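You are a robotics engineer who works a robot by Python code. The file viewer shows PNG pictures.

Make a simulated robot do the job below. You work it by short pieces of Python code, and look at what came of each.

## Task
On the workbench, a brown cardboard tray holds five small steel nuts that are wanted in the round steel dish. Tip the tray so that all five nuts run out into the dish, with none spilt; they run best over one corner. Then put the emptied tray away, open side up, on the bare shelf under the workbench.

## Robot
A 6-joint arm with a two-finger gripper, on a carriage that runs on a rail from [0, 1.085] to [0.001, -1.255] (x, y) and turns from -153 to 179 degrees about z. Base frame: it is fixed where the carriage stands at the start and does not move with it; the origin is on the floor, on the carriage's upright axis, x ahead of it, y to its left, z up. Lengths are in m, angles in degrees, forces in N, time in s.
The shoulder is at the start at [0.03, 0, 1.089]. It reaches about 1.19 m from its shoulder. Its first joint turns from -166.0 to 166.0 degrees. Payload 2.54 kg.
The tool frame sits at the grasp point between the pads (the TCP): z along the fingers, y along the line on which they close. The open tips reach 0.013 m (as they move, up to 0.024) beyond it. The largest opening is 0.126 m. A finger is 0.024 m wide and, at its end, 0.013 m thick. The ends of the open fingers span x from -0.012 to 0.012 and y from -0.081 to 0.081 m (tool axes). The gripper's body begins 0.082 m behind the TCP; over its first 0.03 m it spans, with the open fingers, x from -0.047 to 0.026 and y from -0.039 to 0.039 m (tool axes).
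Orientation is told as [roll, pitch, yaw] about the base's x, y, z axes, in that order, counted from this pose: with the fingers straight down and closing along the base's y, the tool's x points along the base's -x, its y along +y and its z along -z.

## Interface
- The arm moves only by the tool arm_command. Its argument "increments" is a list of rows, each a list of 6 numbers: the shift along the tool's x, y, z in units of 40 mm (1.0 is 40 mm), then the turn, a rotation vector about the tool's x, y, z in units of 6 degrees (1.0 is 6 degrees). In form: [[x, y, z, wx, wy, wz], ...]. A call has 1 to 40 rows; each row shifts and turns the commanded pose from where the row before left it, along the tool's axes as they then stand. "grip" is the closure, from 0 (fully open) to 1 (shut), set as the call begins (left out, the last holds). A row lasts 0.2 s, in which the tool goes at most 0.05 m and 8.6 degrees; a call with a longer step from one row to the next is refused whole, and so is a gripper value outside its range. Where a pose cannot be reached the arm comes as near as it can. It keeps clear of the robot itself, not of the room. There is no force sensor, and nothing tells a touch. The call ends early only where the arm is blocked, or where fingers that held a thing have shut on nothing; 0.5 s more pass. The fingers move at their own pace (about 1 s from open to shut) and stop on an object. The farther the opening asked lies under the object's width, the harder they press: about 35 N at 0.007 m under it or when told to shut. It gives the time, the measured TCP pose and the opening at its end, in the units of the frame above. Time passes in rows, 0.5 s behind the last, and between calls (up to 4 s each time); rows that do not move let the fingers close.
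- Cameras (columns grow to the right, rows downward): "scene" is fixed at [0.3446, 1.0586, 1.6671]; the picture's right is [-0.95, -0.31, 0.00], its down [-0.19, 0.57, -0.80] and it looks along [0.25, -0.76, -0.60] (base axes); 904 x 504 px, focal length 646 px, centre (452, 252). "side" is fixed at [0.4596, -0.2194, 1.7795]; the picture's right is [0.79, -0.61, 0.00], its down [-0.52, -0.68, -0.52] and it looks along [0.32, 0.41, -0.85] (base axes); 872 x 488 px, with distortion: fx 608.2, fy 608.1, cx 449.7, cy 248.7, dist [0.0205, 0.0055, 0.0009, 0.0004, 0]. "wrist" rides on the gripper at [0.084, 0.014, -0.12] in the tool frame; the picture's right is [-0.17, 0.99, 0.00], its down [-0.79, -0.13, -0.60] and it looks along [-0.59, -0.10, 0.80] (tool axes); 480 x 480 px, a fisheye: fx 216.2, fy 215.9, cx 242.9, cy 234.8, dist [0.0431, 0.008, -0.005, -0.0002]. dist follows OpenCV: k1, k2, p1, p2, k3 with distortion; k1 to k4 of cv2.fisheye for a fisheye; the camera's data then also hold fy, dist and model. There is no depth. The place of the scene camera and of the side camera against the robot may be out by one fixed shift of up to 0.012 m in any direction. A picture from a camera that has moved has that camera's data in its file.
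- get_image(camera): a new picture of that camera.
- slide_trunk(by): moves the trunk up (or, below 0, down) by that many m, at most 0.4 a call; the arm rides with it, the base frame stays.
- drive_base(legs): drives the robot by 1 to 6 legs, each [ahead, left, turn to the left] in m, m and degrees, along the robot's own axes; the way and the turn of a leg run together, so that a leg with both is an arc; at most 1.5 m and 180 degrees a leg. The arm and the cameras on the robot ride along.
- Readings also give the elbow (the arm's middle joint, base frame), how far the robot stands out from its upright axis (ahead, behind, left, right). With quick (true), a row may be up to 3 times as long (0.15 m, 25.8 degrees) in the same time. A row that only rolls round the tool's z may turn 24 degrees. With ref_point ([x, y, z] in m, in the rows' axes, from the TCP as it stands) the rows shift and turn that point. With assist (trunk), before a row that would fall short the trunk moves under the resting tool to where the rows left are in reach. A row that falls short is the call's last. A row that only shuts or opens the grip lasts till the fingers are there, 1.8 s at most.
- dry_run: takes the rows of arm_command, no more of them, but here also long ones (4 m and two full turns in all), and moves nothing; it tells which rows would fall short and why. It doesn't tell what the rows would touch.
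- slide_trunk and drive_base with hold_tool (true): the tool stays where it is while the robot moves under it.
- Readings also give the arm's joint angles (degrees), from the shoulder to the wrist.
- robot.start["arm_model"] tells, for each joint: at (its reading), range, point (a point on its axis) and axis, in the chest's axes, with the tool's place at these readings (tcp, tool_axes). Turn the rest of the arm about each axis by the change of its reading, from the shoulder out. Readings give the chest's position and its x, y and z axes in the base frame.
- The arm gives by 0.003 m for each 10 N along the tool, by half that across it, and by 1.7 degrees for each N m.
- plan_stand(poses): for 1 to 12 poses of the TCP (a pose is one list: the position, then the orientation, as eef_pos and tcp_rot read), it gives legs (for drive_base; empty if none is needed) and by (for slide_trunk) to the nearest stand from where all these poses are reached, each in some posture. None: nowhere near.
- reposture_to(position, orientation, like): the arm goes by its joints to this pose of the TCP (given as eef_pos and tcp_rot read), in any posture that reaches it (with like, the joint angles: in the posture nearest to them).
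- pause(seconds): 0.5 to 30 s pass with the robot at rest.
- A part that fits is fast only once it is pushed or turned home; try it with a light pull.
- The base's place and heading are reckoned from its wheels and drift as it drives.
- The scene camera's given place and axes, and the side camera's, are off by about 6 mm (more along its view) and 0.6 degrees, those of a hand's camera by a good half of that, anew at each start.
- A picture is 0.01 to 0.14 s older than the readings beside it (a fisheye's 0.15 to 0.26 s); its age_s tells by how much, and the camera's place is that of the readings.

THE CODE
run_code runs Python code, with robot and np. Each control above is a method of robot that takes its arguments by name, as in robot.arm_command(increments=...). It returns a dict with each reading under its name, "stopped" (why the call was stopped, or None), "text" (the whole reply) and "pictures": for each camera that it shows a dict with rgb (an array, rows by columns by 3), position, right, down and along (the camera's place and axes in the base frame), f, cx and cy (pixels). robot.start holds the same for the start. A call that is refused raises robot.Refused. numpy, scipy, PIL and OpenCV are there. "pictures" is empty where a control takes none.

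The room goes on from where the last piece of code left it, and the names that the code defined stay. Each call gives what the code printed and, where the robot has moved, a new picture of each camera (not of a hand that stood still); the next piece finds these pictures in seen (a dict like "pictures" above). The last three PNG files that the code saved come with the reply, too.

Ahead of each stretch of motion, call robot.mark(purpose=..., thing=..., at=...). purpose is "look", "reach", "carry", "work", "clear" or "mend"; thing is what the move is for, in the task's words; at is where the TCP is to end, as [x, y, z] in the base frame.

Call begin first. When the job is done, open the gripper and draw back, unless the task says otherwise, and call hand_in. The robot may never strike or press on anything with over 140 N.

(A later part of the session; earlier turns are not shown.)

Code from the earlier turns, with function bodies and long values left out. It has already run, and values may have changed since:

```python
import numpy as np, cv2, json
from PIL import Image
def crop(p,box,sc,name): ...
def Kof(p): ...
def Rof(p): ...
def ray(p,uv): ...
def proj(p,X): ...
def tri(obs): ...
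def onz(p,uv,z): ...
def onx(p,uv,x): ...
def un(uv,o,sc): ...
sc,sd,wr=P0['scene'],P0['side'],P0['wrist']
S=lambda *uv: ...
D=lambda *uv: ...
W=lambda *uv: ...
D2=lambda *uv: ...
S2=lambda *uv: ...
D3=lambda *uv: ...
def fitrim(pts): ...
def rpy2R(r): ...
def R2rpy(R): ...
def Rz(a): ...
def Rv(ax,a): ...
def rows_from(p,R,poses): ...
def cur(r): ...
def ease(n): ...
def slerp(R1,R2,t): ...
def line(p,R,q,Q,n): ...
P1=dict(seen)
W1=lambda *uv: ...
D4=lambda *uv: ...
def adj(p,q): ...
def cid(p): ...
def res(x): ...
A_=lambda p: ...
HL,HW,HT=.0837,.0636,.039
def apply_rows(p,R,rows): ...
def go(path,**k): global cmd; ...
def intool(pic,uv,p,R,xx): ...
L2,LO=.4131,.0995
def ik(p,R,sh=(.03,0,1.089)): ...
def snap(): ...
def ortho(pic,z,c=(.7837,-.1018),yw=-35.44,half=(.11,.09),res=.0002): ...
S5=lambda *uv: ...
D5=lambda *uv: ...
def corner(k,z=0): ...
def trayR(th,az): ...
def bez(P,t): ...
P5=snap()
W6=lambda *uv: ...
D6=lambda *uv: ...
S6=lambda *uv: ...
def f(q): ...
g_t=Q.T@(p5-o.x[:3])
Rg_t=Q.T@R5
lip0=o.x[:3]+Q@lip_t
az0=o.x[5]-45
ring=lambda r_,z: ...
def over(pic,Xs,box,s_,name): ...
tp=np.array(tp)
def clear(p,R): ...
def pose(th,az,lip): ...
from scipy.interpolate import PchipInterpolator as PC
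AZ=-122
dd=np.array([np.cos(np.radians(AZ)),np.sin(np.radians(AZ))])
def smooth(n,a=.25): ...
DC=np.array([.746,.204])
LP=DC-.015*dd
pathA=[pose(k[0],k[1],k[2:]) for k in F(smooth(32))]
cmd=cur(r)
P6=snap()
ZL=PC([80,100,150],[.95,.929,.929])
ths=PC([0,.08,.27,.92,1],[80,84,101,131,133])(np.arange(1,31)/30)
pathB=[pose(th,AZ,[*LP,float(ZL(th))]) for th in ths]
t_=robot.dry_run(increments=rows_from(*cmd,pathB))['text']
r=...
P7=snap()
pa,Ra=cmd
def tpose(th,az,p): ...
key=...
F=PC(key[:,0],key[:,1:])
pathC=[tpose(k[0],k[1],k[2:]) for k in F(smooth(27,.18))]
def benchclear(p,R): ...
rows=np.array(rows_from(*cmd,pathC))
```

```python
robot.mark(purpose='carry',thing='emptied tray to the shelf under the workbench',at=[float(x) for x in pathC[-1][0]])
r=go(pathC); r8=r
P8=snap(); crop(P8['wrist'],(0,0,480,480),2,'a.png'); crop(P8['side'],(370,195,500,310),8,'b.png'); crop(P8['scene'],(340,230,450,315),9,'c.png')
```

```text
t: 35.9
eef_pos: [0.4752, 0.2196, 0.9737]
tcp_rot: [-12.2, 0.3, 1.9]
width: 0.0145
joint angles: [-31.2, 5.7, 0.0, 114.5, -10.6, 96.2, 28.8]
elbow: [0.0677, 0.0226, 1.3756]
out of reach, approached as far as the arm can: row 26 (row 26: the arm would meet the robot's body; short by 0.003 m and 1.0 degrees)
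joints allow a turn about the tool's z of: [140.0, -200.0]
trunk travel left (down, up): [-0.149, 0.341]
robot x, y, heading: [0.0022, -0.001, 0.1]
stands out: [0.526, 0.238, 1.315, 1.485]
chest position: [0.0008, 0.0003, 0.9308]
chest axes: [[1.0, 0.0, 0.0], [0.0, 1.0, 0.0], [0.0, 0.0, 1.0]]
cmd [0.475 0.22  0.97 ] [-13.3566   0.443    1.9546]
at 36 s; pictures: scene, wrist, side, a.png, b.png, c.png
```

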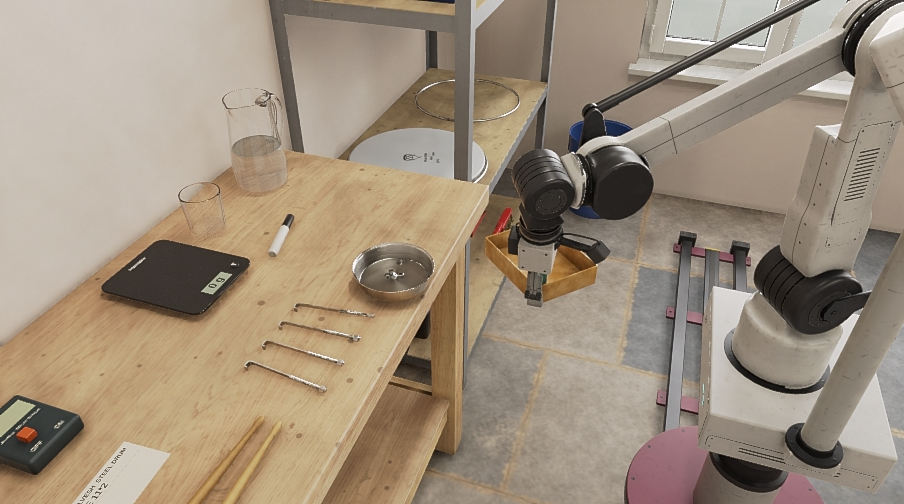

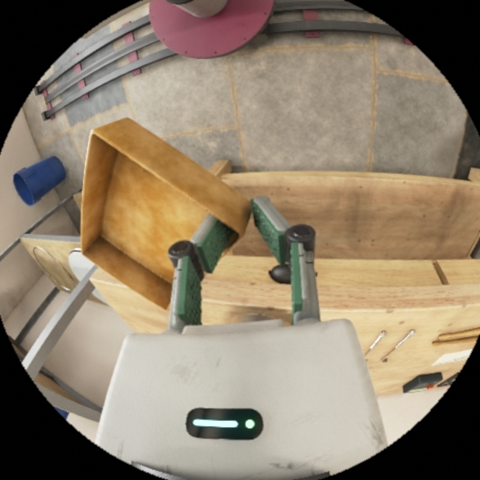

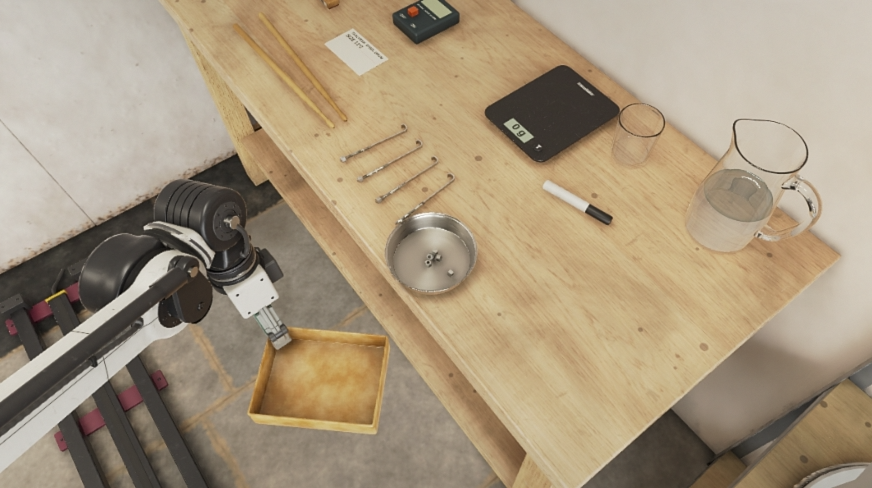

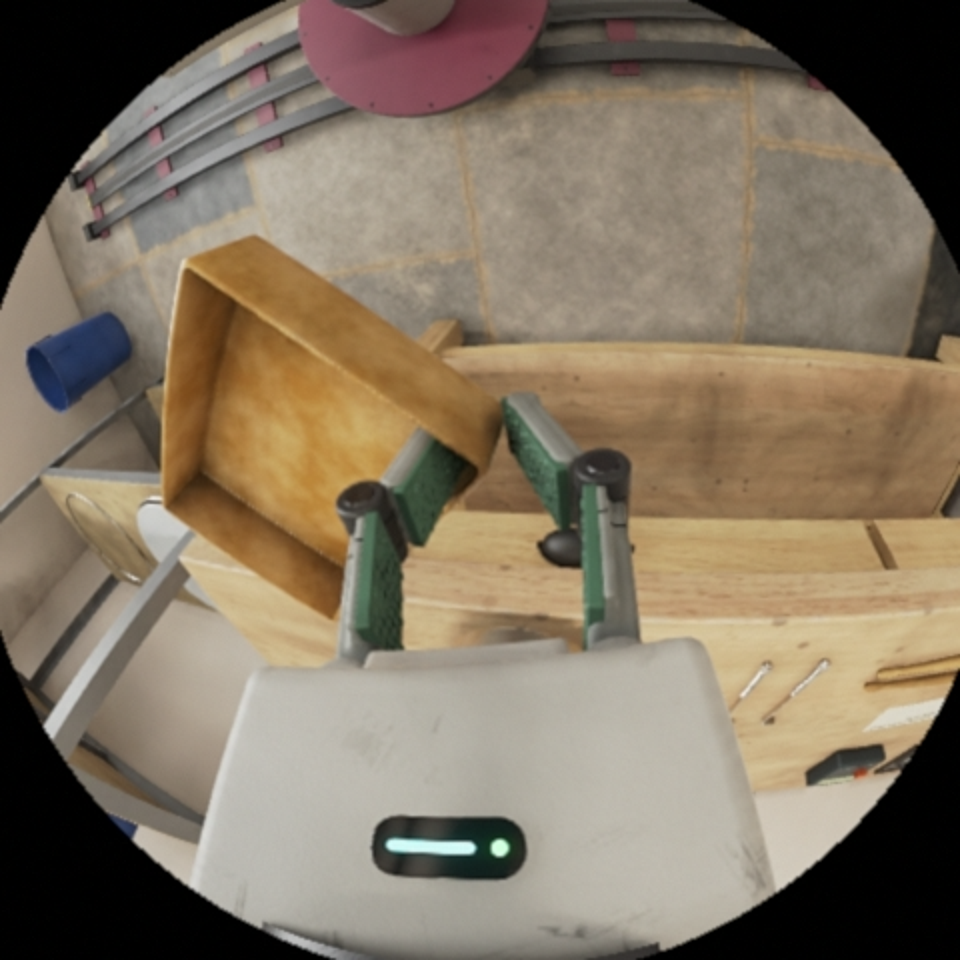

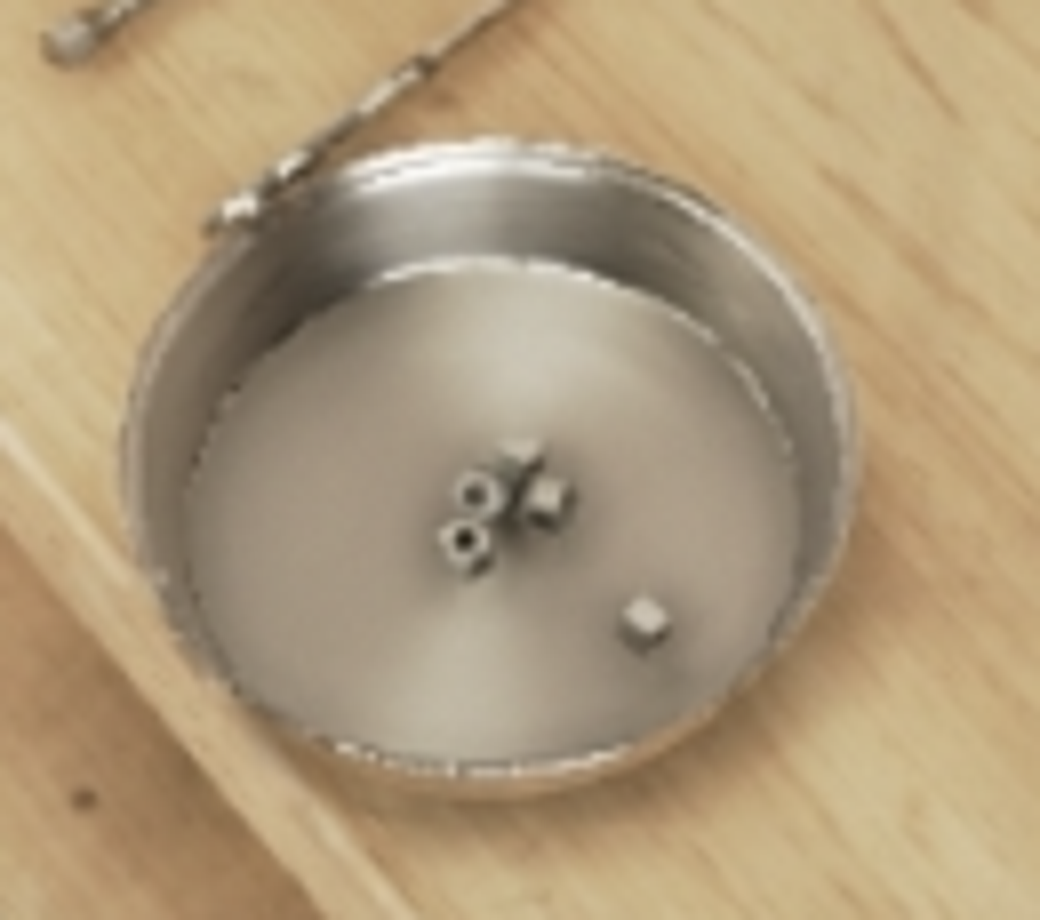

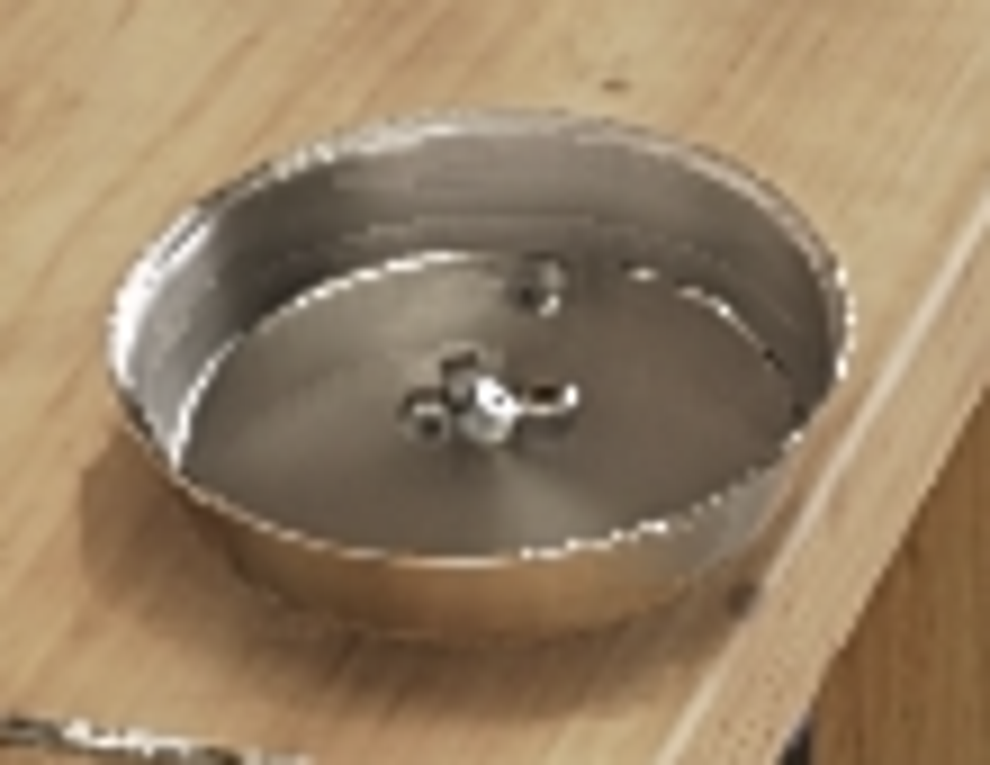

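```python
w8=P8['wrist']
def orth2(pic,z): 
    im=ortho(pic,z,c=(.85,.3),yw=0,half=(.2,.5),res=.001); return im
Image.fromarray(np.hstack([orth2(p,.24) for p in (P8['scene'],P1['side'],w8,wr)])).save('a.png')
W8=lambda *uv:(A_(w8),un(uv,(0,0),2)); W9=lambda *uv:(A_(wr),un(uv,(320,120),7))
print('drawer gap bottom',tri([W8(870,522),W9(680,431)]))
print('drawer bottom',[onx(*W8(*uv),.72) for uv in((480,512),(700,517))],'handle',[onx(*W8(*uv),.71) for uv in((540,545),(570,530),(570,567),(634,548))])
print('slab lower edge',onx(*W8(700,572),.679))
d=cv2.absdiff(P5['wrist']['rgb'],w8['rgb']); Image.fromarray(np.hstack([cv2.resize(p['rgb'][100:330,60:330],None,fx=3,fy=3,interpolation=cv2.INTER_CUBIC) for p in (P5['wrist'],w8)])).save('b.png')
```

```text
drawer gap bottom (array([0.7434, 0.6073, 0.7178]), [0.0039, 0.0039])
drawer bottom [array([0.72  , 0.1271, 0.7405]), array([0.72  , 0.3735, 0.7376])] handle [array([0.71  , 0.2034, 0.7952]), array([0.71  , 0.2318, 0.7725]), array([0.71  , 0.2354, 0.8217]), array([0.71  , 0.2967, 0.7943])]
slab lower edge [0.679  0.3492 0.8483]
at 36 s; pictures: a.png, b.png
```

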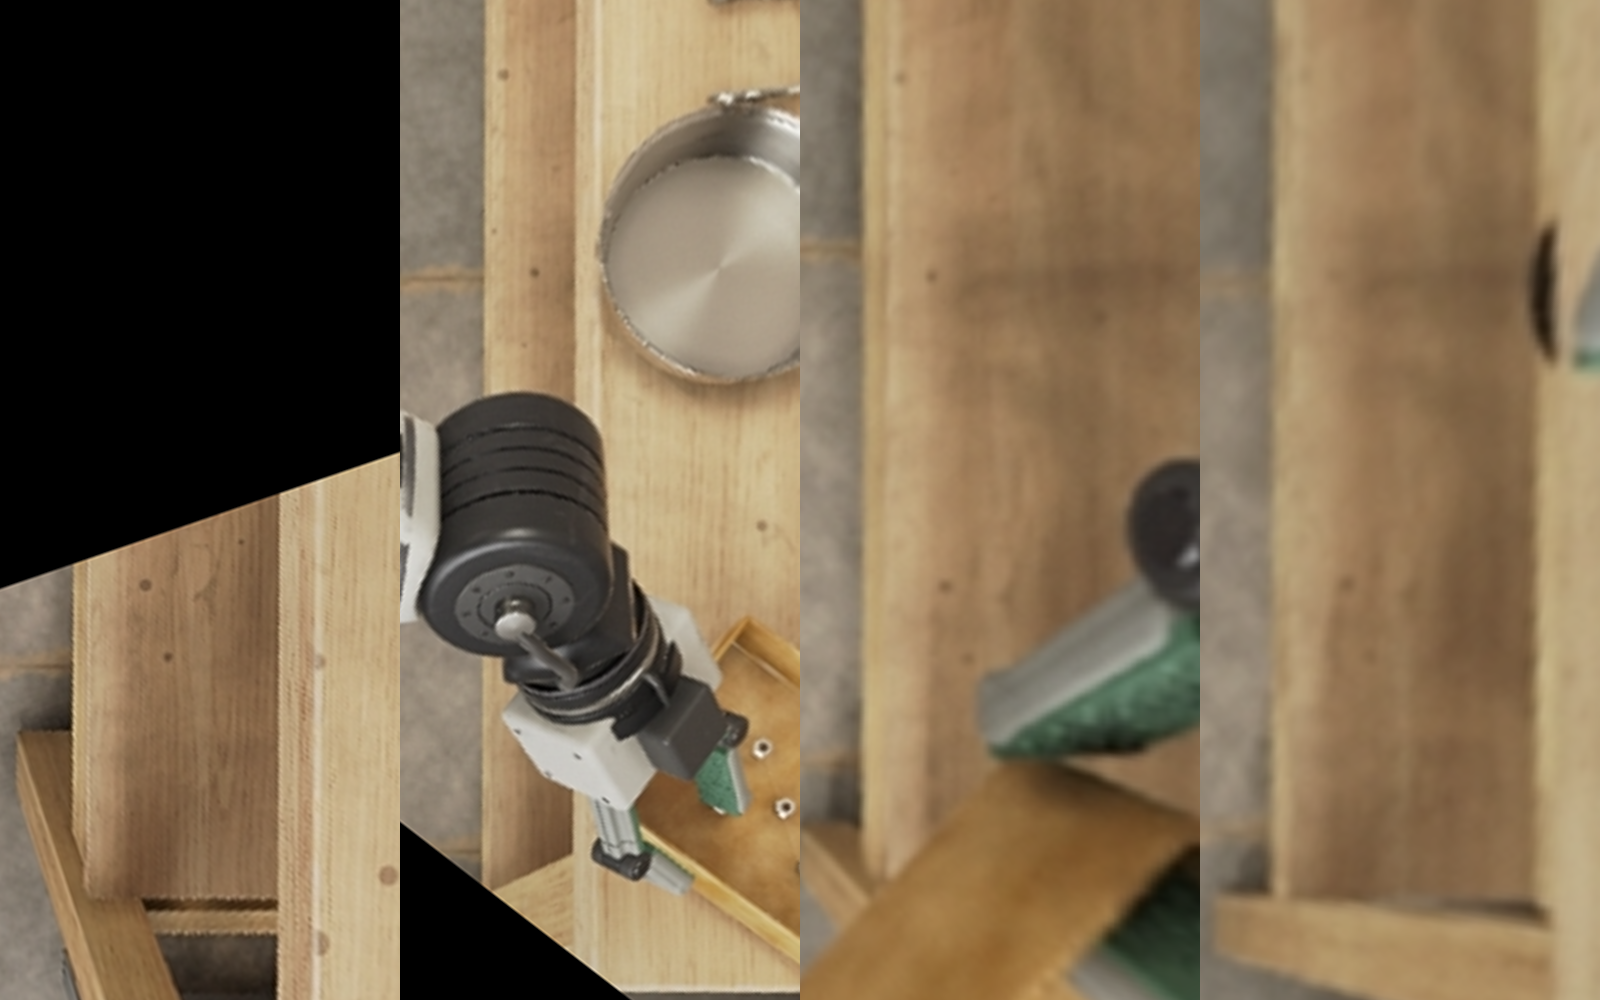

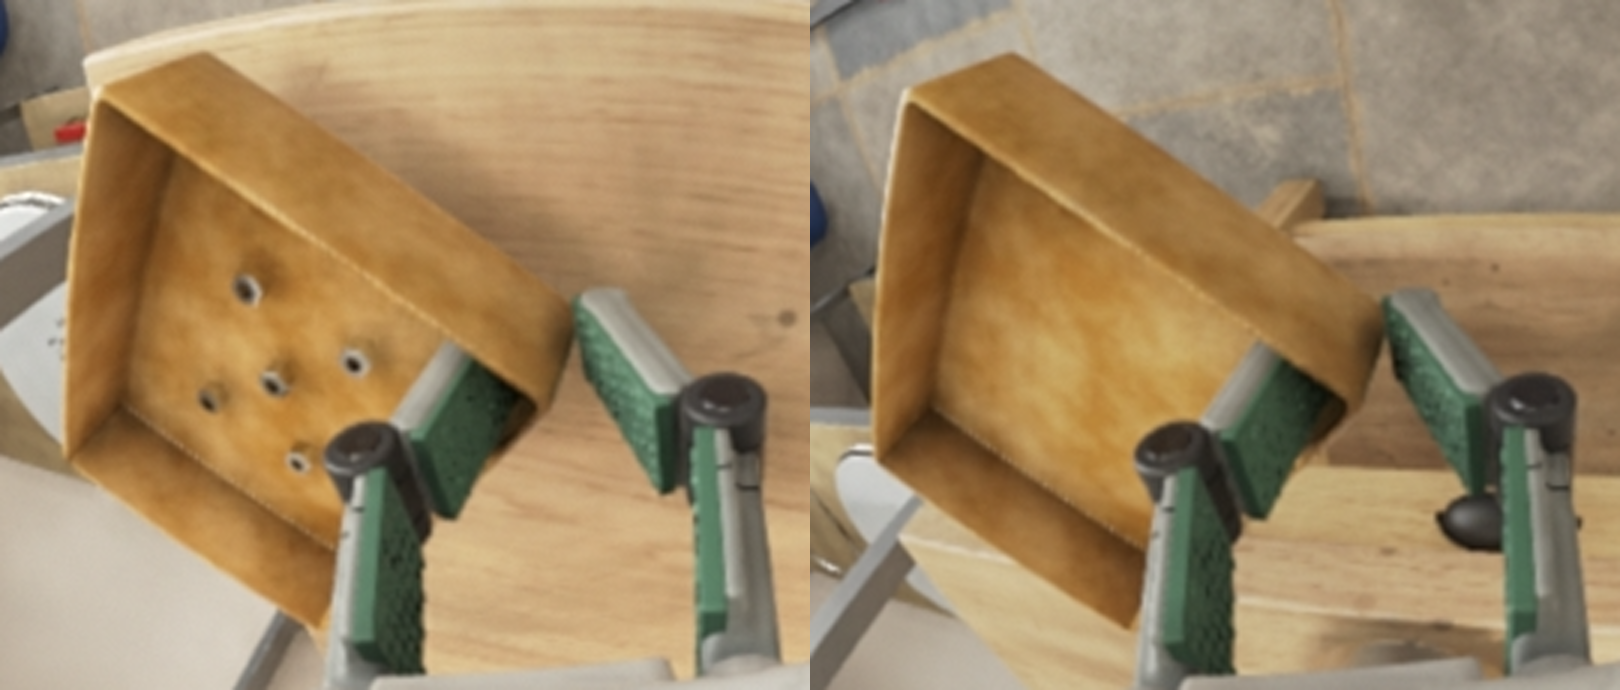

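```python
ZS=.24; PL=np.array([.80,.19,ZS+HT+g_t[2]])
robot.mark(purpose='carry',thing='emptied tray to the shelf under the workbench',at=[float(x) for x in PL])
r=robot.slide_trunk(by=-.149); print(r['text'])
cmd=cur(r); pa,Ra=cmd; SH=(.03,0,r['chest position'][2])
key=np.array([[0,1,-88,*pa],[.35,0,-78,.51,.18,.56],[.65,0,-58,.63,.175,.375],[.9,0,-46,.77,.187,.32],[1,0,-45,*PL[:2],PL[2]+.028]])
F=PC(key[:,0],key[:,1:]); pathD=[tpose(k[0],k[1],k[2:]) for k in F(smooth(24,.22))]
def armclear(q,Q):
    j,E,w=ik(q,Q,SH); rad=np.r_[w[:2]-SH[:2],0]; rad/=np.linalg.norm(rad); e=w-LO*rad
    pts=[(E+(e-E)*t,.06) for t in np.linspace(0,1,15)]+[(E+(e-E)*t+[0,0,.095],.035) for t in np.linspace(0,1,15)]+[(w,.07)]
    return round(min(min(np.hypot(max(0,x0-X[0]),max(0,X[2]-z1,z0-X[2]))-r_ for x0,z0,z1 in((.677,.845,.9),(.69,.76,.83),(.715,.715,.85))) for X,r_ in pts),3)
for q,Q in pathD+[tpose(0,-45,PL)]: print(q.round(3),ik(q,Q,SH)[0].round(0),benchclear(q,Q),armclear(q,Q))
rows=np.array(rows_from(*cmd,pathD+[tpose(0,-45,PL-[0,0,.005])])); print(np.linalg.norm(rows[:,:3],axis=1).max()*.04)
print(robot.dry_run(increments=rows.tolist())['text'])
```

```text
t: 38.3
eef_pos: [0.4745, 0.2189, 0.8243]
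tcp_rot: [-12.2, 0.3, 1.9]
width: 0.0145
joint angles: [-31.2, 5.6, 0.0, 114.4, -10.5, 96.2, 28.8]
elbow: [0.0675, 0.0229, 1.2257]
trunk travel left (down, up): [0.0, 0.49]
robot x, y, heading: [0.0022, -0.001, 0.1]
stands out: [0.526, 0.237, 1.315, 1.485]
chest position: [-0.0009, 0.0003, 0.7808]
chest axes: [[1.0, 0.0, 0.0], [0.0, 1.0, 0.0], [0.0, 0.0, 1.0]]
[0.475 0.219 0.823] [-31.   6. 115. -11.  96.  29.] 0.077 0.184
[0.475 0.217 0.813] [-31.   6. 116. -11.  96.  28.] 0.077 0.178
[0.475 0.213 0.793] [-31.   7. 119. -11.  96.  28.] 0.076 0.167
[0.477 0.207 0.762] [-30.   9. 124. -11.  96.  26.] 0.073 0.151
[0.48  0.2   0.723] [-29.  13. 130. -12.  96.  25.] 0.067 0.136
[0.486 0.193 0.682] [-29.  17. 136. -12.  95.  22.] 0.061 0.125
[0.492 0.187 0.642] [-28.  21. 142. -12.  95.  20.] 0.072 0.12
[0.5   0.183 0.604] [-27.  26. 147. -13.  94.  17.] 0.099 0.115
[0.508 0.18  0.567] [-27.  31. 152. -13.  94.  14.] 0.131 0.114
[0.519 0.179 0.53 ] [-26.  37. 157. -13.  93.  11.] 0.166 0.112
[0.537 0.178 0.491] [-25.  43. 160. -13.  92.   7.] 0.204 0.102
[0.559 0.176 0.454] [-24.  48. 162. -13.  91.   2.] 0.241 0.098
[0.583 0.176 0.42 ] [-23.  54. 163. -13.  90.  -2.] 0.275 0.097
[0.609 0.175 0.392] [-22.  58. 163. -13.  89.  -7.] 0.303 0.091
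[0.635 0.175 0.372] [-21.  61. 162. -13.  88. -11.] 0.323 0.087
[0.665 0.177 0.357] [-20.  64. 160. -13.  87. -15.] 0.338 0.082
[0.698 0.179 0.345] [-19.  67. 157. -13.  86. -19.] 0.35 0.079
[0.731 0.183 0.335] [-19.  70. 154. -13.  85. -22.] 0.36 0.082
[0.759 0.186 0.325] [-18.  73. 151. -12.  85. -25.] 0.37 0.072
[0.778 0.188 0.316] [-18.  75. 148. -12.  84. -26.] 0.379 0.062
[0.79  0.189 0.309] [-18.  77. 147. -12.  84. -27.] 0.386 0.057
[0.797 0.19  0.304] [-17.  77. 146. -12.  84. -27.] 0.391 0.055
[0.8   0.19  0.302] [-17.  78. 146. -12.  84. -27.] 0.393 0.053
[0.8   0.19  0.302] [-17.  78. 146. -12.  84. -27.] 0.393 0.053
[0.8   0.19  0.274] [-17.  81. 147. -12.  84. -27.] 0.421 0.068
0.0433324591220138
would fall short: row 2, 3, 4, 5, 6, 7, 8, 9, 10, 11, 12, 13, 14, 15, 16, 17, 18, 19, 20, 21, 22, 23, 25 (row 2: the arm would meet the robot's body; short by 0.01 m and 0.0 degrees; another posture of the arm reaches the last pose; with assist the robot looks for a place from which the rows are in reach)
at 38 s; pictures: scene, wrist, side
```

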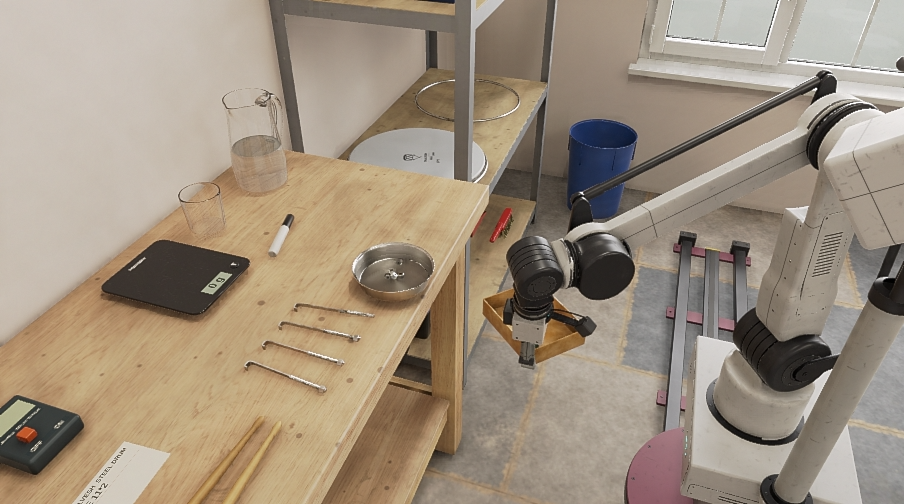

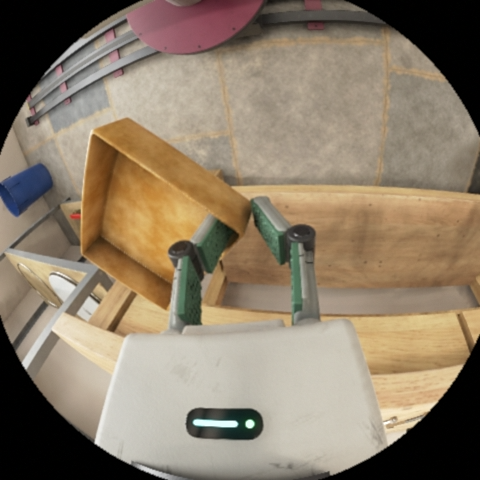

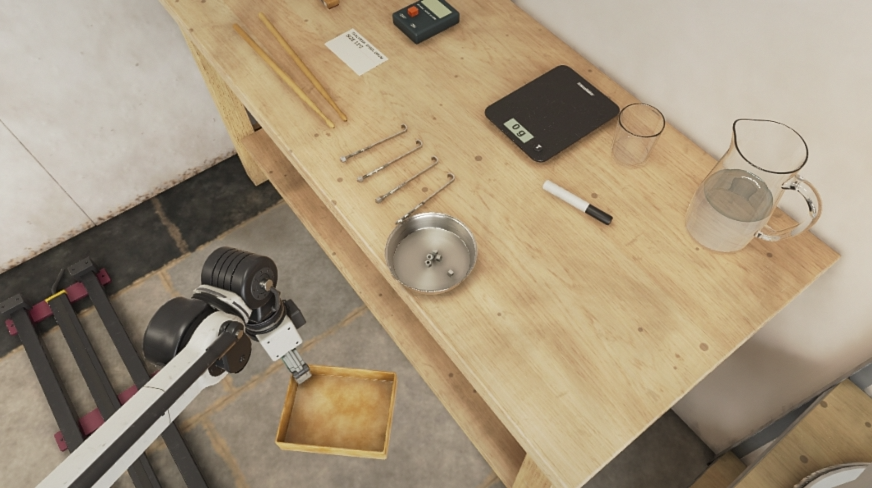

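```python
def dr(path): return robot.dry_run(increments=rows_from(*cmd,path))['text']
for name,dp,dR in [('down',[0,0,-.03],np.eye(3)),('-y',[0,-.03,0],np.eye(3)),('+y',[0,.03,0],np.eye(3)),('+x',[.03,0,0],np.eye(3)),('-x',[-.03,0,0],np.eye(3)),('yaw+',[0,0,0],Rz(8)),('yaw-',[0,0,0],Rz(-8)),('lean fwd',[0,0,0],Rv([0,1,0],-6)),('lean back',[0,0,0],Rv([0,1,0],6)),('roll-',[0,0,0],Rv([1,0,0],-6))]:
    q=(pa+dp,dR@Ra); print(name,ik(*q,SH)[0].round(1),dr([q])[:150])
```

```text
down [-31.2   7.4 118.9 -10.5  96.2  28.7] would fall short: row 1 (row 1: the arm would meet the robot's body; short by 0.028 m and 0.0 degrees; the last pose is in reach with the trunk moved 
-y [-28.3   3.7 114.7 -10.8  95.6  25.8] every row is in reach
+y [-33.9   7.6 114.2 -10.2  96.7  31.4] would fall short: row 1 (row 1: the arm would meet the robot's body; short by 0.03 m and 0.0 degrees; the last pose is in reach with the trunk moved b
+x [-29.5   8.8 114.  -10.7  95.9  27.1] would fall short: row 1 (row 1: the arm would meet the robot's body; short by 0.03 m and 0.0 degrees; the last pose is in reach with the trunk moved b
-x [-33.    2.4 114.7 -10.3  96.5  30.5] every row is in reach
yaw+ [-31.5   4.8 114.6 -11.3  94.7  21.1] every row is in reach
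yaw- [-30.7   6.3 114.4  -9.6  97.5  36.2] would fall short: row 1 (row 1: the arm would meet the robot's body; short by 0.0 m and 8.0 degrees; the last pose is in reach with the trunk moved by
lean fwd [-32.6   3.1 114.9 -13.5  91.5  31.1] every row is in reach
lean back [-29.9   8.2 114.3  -7.8 101.1  26.5] would fall short: row 1 (row 1: the arm would meet the robot's body; short by 0.0 m and 6.0 degrees; the last pose is in reach with the trunk moved by
roll- [-33.4   7.5 115.2 -15.4  99.8  30.1] would fall short: row 1 (row 1: the arm would meet the robot's body; short by 0.0 m and 6.0 degrees; the last pose is in reach with the trunk moved by
at 38 s; pictures: scene, wrist, side
```

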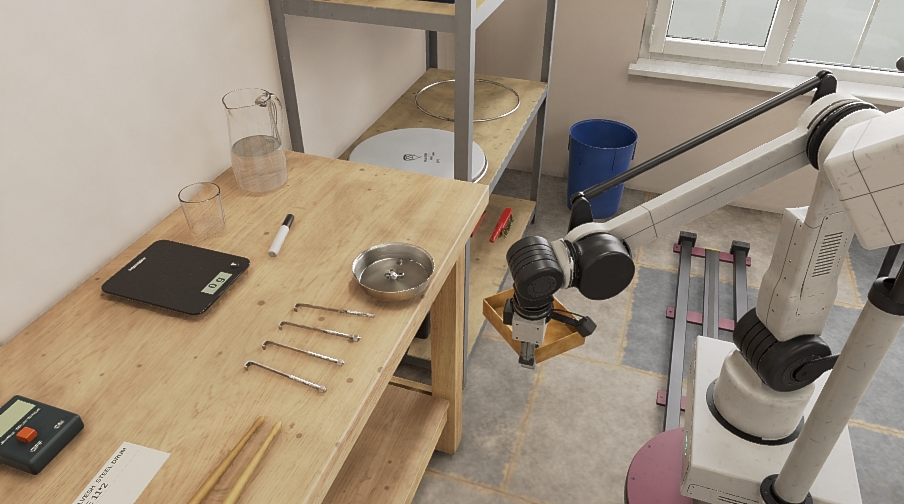

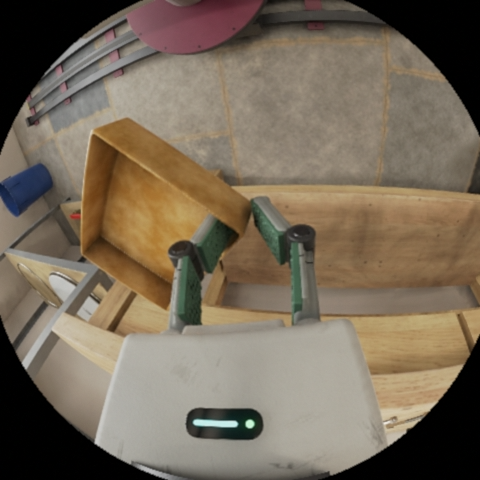

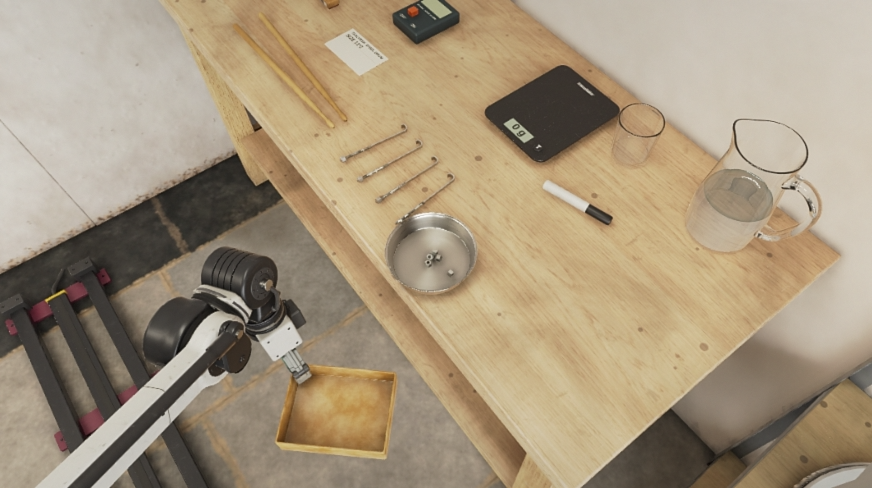

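```python
PL=np.array([.80,.16,ZS+HT+g_t[2]])
for y1,y2 in [(.17,.14),(.15,.12),(.13,.09),(.10,.06)]:
    key=np.array([[0,1,-88,*pa],[.14,0.5,-86,.48,y1,.745],[.38,0,-78,.525,y2,.56],[.66,0,-58,.64,(y2+.16)/2,.38],[.9,0,-46,.77,.156,.32],[1,0,-45,*PL[:2],PL[2]+.028]])
    F=PC(key[:,0],key[:,1:]); pathD=[tpose(k[0],k[1],k[2:]) for k in F(smooth(25,.22))]
    t_=dr(pathD+[tpose(0,-45,PL-[0,0,.005])]); print(y1,y2,t_)
    if 'every row' in t_: break
for q,Q in pathD: print(q.round(3),ik(q,Q,SH)[0].round(0),benchclear(q,Q),armclear(q,Q))
print('margin',dr([(q+[0,.02*min(1,i/6),0],Q) for i,(q,Q) in enumerate(pathD)]))
```

```text
0.17 0.14 would fall short: row 5, 6, 7, 8, 9, 10, 11, 12, 13, 14, 15, 16, 17, 18, 19, 20, 21, 22, 23, 26 (row 5: the arm would meet the robot's body; short by 0.015 m and 0.0 degrees; another posture of the arm reaches the last pose; with assist the robot looks for a place from which the rows are in reach)
0.15 0.12 every row is in reach
[0.475 0.218 0.823] [-31.   6. 115. -11.  96.  28.] 0.077 0.184
[0.475 0.211 0.818] [-31.   6. 115. -11.  96.  28.] 0.077 0.181
[0.475 0.197 0.807] [-29.   5. 117. -11.  96.  26.] 0.076 0.174
[0.476 0.177 0.787] [-27.   6. 120. -11.  96.  24.] 0.074 0.163
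[0.479 0.157 0.76 ] [-25.   7. 125. -12.  95.  21.] 0.07 0.149
[0.482 0.145 0.727] [-24.  10. 130. -12.  95.  19.] 0.065 0.135
[0.489 0.135 0.688] [-22.  14. 136. -12.  94.  16.] 0.056 0.122
[0.499 0.127 0.647] [-21.  19. 142. -13.  94.  13.] 0.065 0.114
[0.51  0.122 0.605] [-20.  25. 148. -13.  93.  11.] 0.094 0.104
[0.523 0.12  0.566] [-20.  31. 153. -13.  92.   8.] 0.13 0.101
[0.538 0.121 0.529] [-19.  37. 157. -13.  92.   5.] 0.166 0.094
[0.556 0.124 0.491] [-19.  43. 161. -13.  91.   1.] 0.204 0.084
[0.577 0.128 0.454] [-19.  48. 163. -13.  90.  -3.] 0.241 0.082
[0.601 0.133 0.421] [-18.  54. 163. -13.  89.  -8.] 0.274 0.081
[0.625 0.138 0.393] [-18.  58. 163. -13.  88. -12.] 0.302 0.078
[0.65  0.141 0.373] [-18.  61. 162. -13.  87. -15.] 0.322 0.076
[0.678 0.145 0.358] [-17.  64. 160. -13.  86. -19.] 0.337 0.075
[0.709 0.149 0.345] [-17.  67. 157. -13.  85. -22.] 0.35 0.076
[0.739 0.152 0.334] [-16.  70. 154. -12.  85. -25.] 0.361 0.082
[0.764 0.155 0.323] [-16.  73. 151. -12.  84. -27.] 0.372 0.07
[0.781 0.157 0.314] [-15.  75. 149. -12.  84. -28.] 0.381 0.061
[0.791 0.159 0.308] [-15.  76. 148. -12.  84. -29.] 0.387 0.057
[0.797 0.16  0.304] [-15.  77. 148. -12.  84. -29.] 0.391 0.055
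[0.8   0.16  0.302] [-15.  77. 147. -12.  84. -29.] 0.393 0.053
[0.8   0.16  0.302] [-15.  77. 147. -12.  84. -29.] 0.393 0.053
margin every row is in reach
at 38 s; pictures: scene, wrist, side
```

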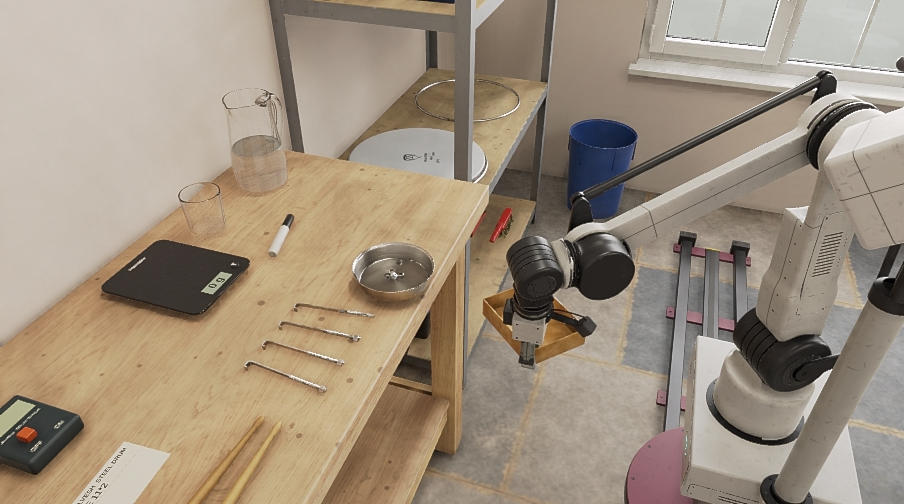

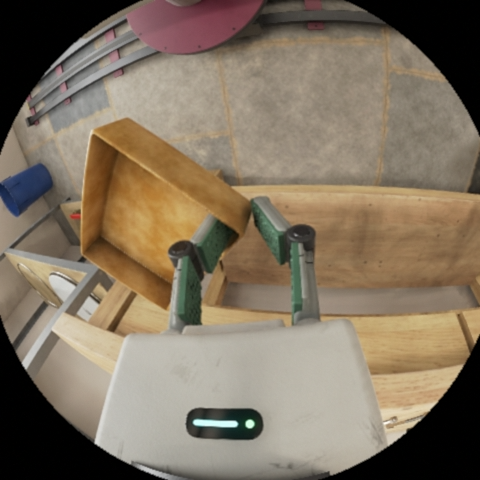

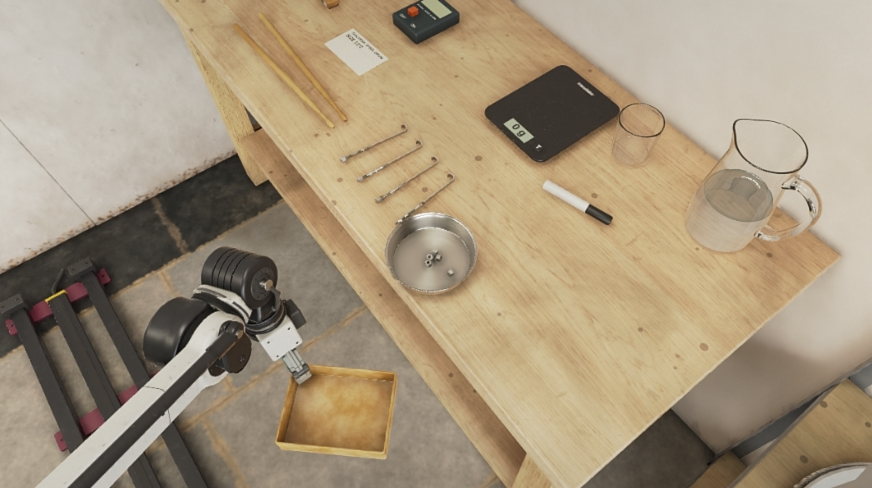

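```python
P9=snap()
robot.mark(purpose='carry',thing='emptied tray to the shelf under the workbench',at=[float(x) for x in PL])
r=go(pathD); r10=r
P10=snap(); crop(P10['wrist'],(0,0,480,480),2,'a.png')
def orth3(pic,z): return ortho(pic,z,c=(.81,.2),yw=0,half=(.1,.15),res=.0004)
Image.fromarray(np.hstack([orth3(p,.24) for p in (P8['scene'],P9['wrist'],P10['wrist'])])).save('b.png')
```

```text
t: 43.5
eef_pos: [0.8003, 0.1596, 0.3015]
tcp_rot: [-13.1, 0.8, 44.8]
width: 0.0155
joint angles: [-15.2, 77.4, 0.0, 147.0, -11.9, 84.2, -29.1]
elbow: [0.4518, 0.1166, 0.8768]
joints allow a turn about the tool's z of: [200.0, -140.0]
trunk travel left (down, up): [0.0, 0.49]
robot x, y, heading: [0.0022, -0.001, 0.1]
stands out: [0.832, 0.238, 1.315, 1.485]
chest position: [-0.0009, 0.0003, 0.7807]
chest axes: [[1.0, 0.0, -0.0001], [0.0, 1.0, 0.0], [0.0001, 0.0, 1.0]]
cmd [0.8   0.16  0.302] [-13.3566   0.443   44.9546]
at 43 s; pictures: scene, wrist, side, a.png, b.png
```

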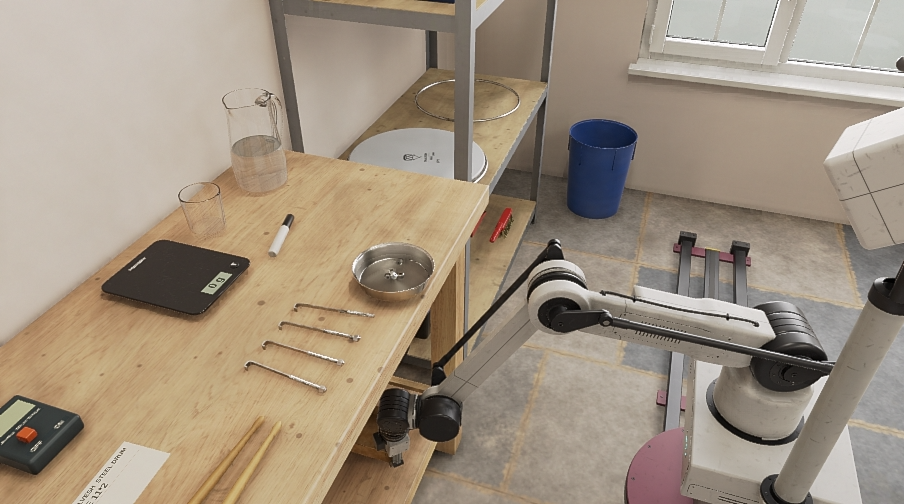

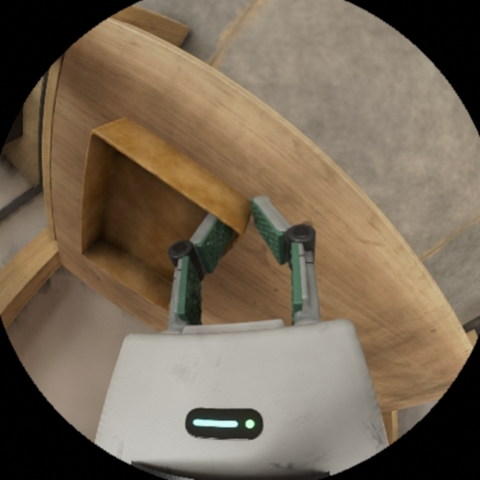

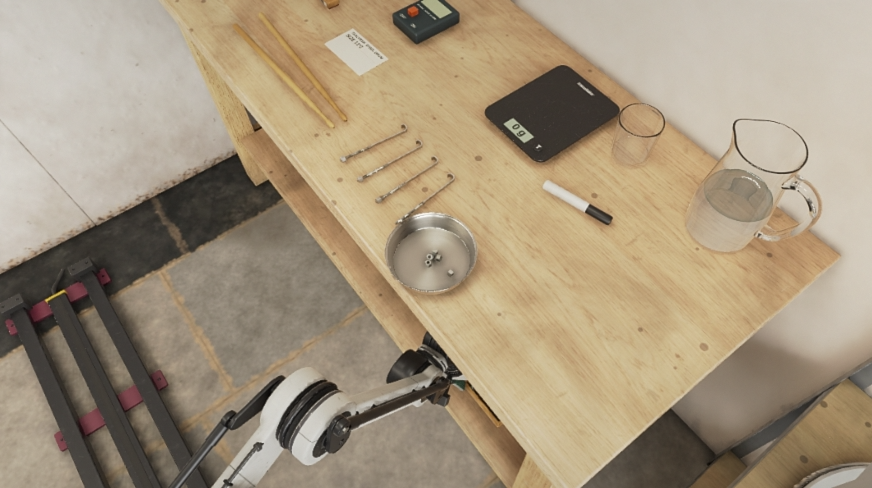

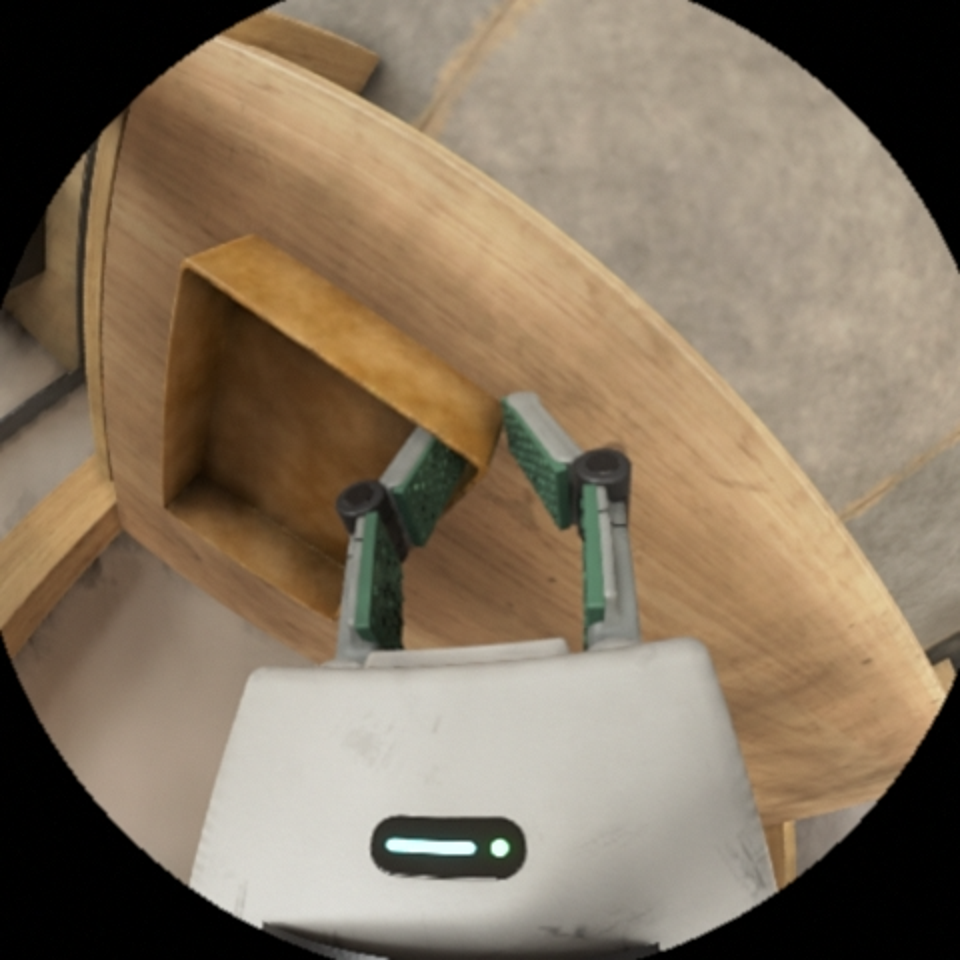

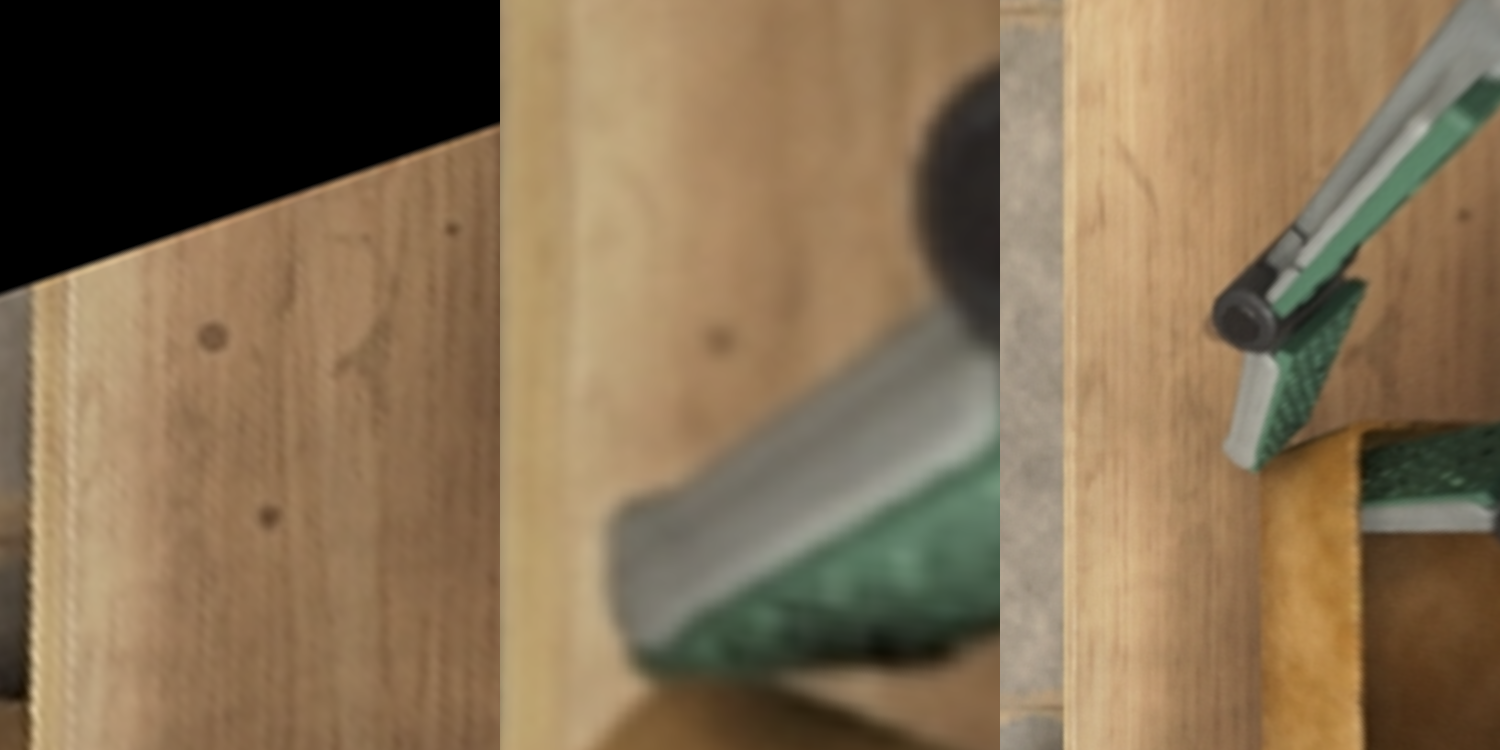

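```python
def dark(pic,X,rad=3):
    uv=proj(A_(pic),np.array(X))[0] if len(X)==3 else np.array(X)
    g=cv2.cvtColor(pic['rgb'],cv2.COLOR_RGB2GRAY).astype(np.float32); g=cv2.GaussianBlur(g,(0,0),1.0)-cv2.GaussianBlur(g,(0,0),3)
    x0,y0=int(round(uv[0]))-rad,int(round(uv[1]))-rad
    pt=cv2.resize(g[y0:y0+2*rad+1,x0:x0+2*rad+1],None,fx=8,fy=8,interpolation=cv2.INTER_CUBIC); j,i=np.unravel_index(pt.argmin(),pt.shape)
    return (A_(pic),un((i,j),(x0,y0),8))
K1=[.783,.526,.24];K2=[.891,.258,.24]
a=dark(P10['wrist'],(433,330)); b=dark(P10['wrist'],(275,290))
for n,pc in(('w8',w8),('w9',P9['wrist']),('side',P1['side'])): print('K1',n,tri([a,dark(pc,K1)]))
print('K2',tri([b,dark(P8['scene'],K2)]))
```

```text
K1 w8 (array([0.779 , 0.5219, 0.2473]), [0.0007, 0.0007])
K1 w9 (array([0.7797, 0.5223, 0.2474]), [0.0, 0.0])
K1 side (array([0.7814, 0.5245, 0.2466]), [0.0014, 0.0014])
K2 (array([0.8898, 0.2604, 0.2447]), [0.0006, 0.0006])
at 43 s; pictures: none, as the robot has not moved
```

```python
ZS=.2465; PL=np.array([.80,.16,ZS+HT+g_t[2]-.0005])
robot.mark(purpose='carry',thing='emptied tray onto the shelf',at=[float(x) for x in PL])
r=go(line(*cmd,PL,cmd[1],5))
P11=snap(); crop(P11['wrist'],(60,90,380,350),3,'a.png'); crop(P11['scene'],(330,400,450,504),8,'b.png')
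```

```text
t: 44.8
eef_pos: [0.7999, 0.1576, 0.281]
tcp_rot: [-13.4, 0.5, 44.7]
width: 0.0155
joint angles: [-15.1, 79.8, 0.0, 147.8, -12.0, 84.0, -29.0]
elbow: [0.4568, 0.1151, 0.856]
joints allow a turn about the tool's z of: [200.0, -140.0]
trunk travel left (down, up): [0.0, 0.49]
robot x, y, heading: [0.0022, -0.001, 0.1]
stands out: [0.832, 0.238, 1.315, 1.485]
chest position: [-0.0009, 0.0003, 0.7808]
chest axes: [[1.0, 0.0, 0.0], [0.0, 1.0, 0.0], [0.0, 0.0, 1.0]]
cmd [0.8  0.16 0.28] [-13.3566   0.443   44.9546]
at 45 s; pictures: scene, wrist, side, a.png, b.png
```

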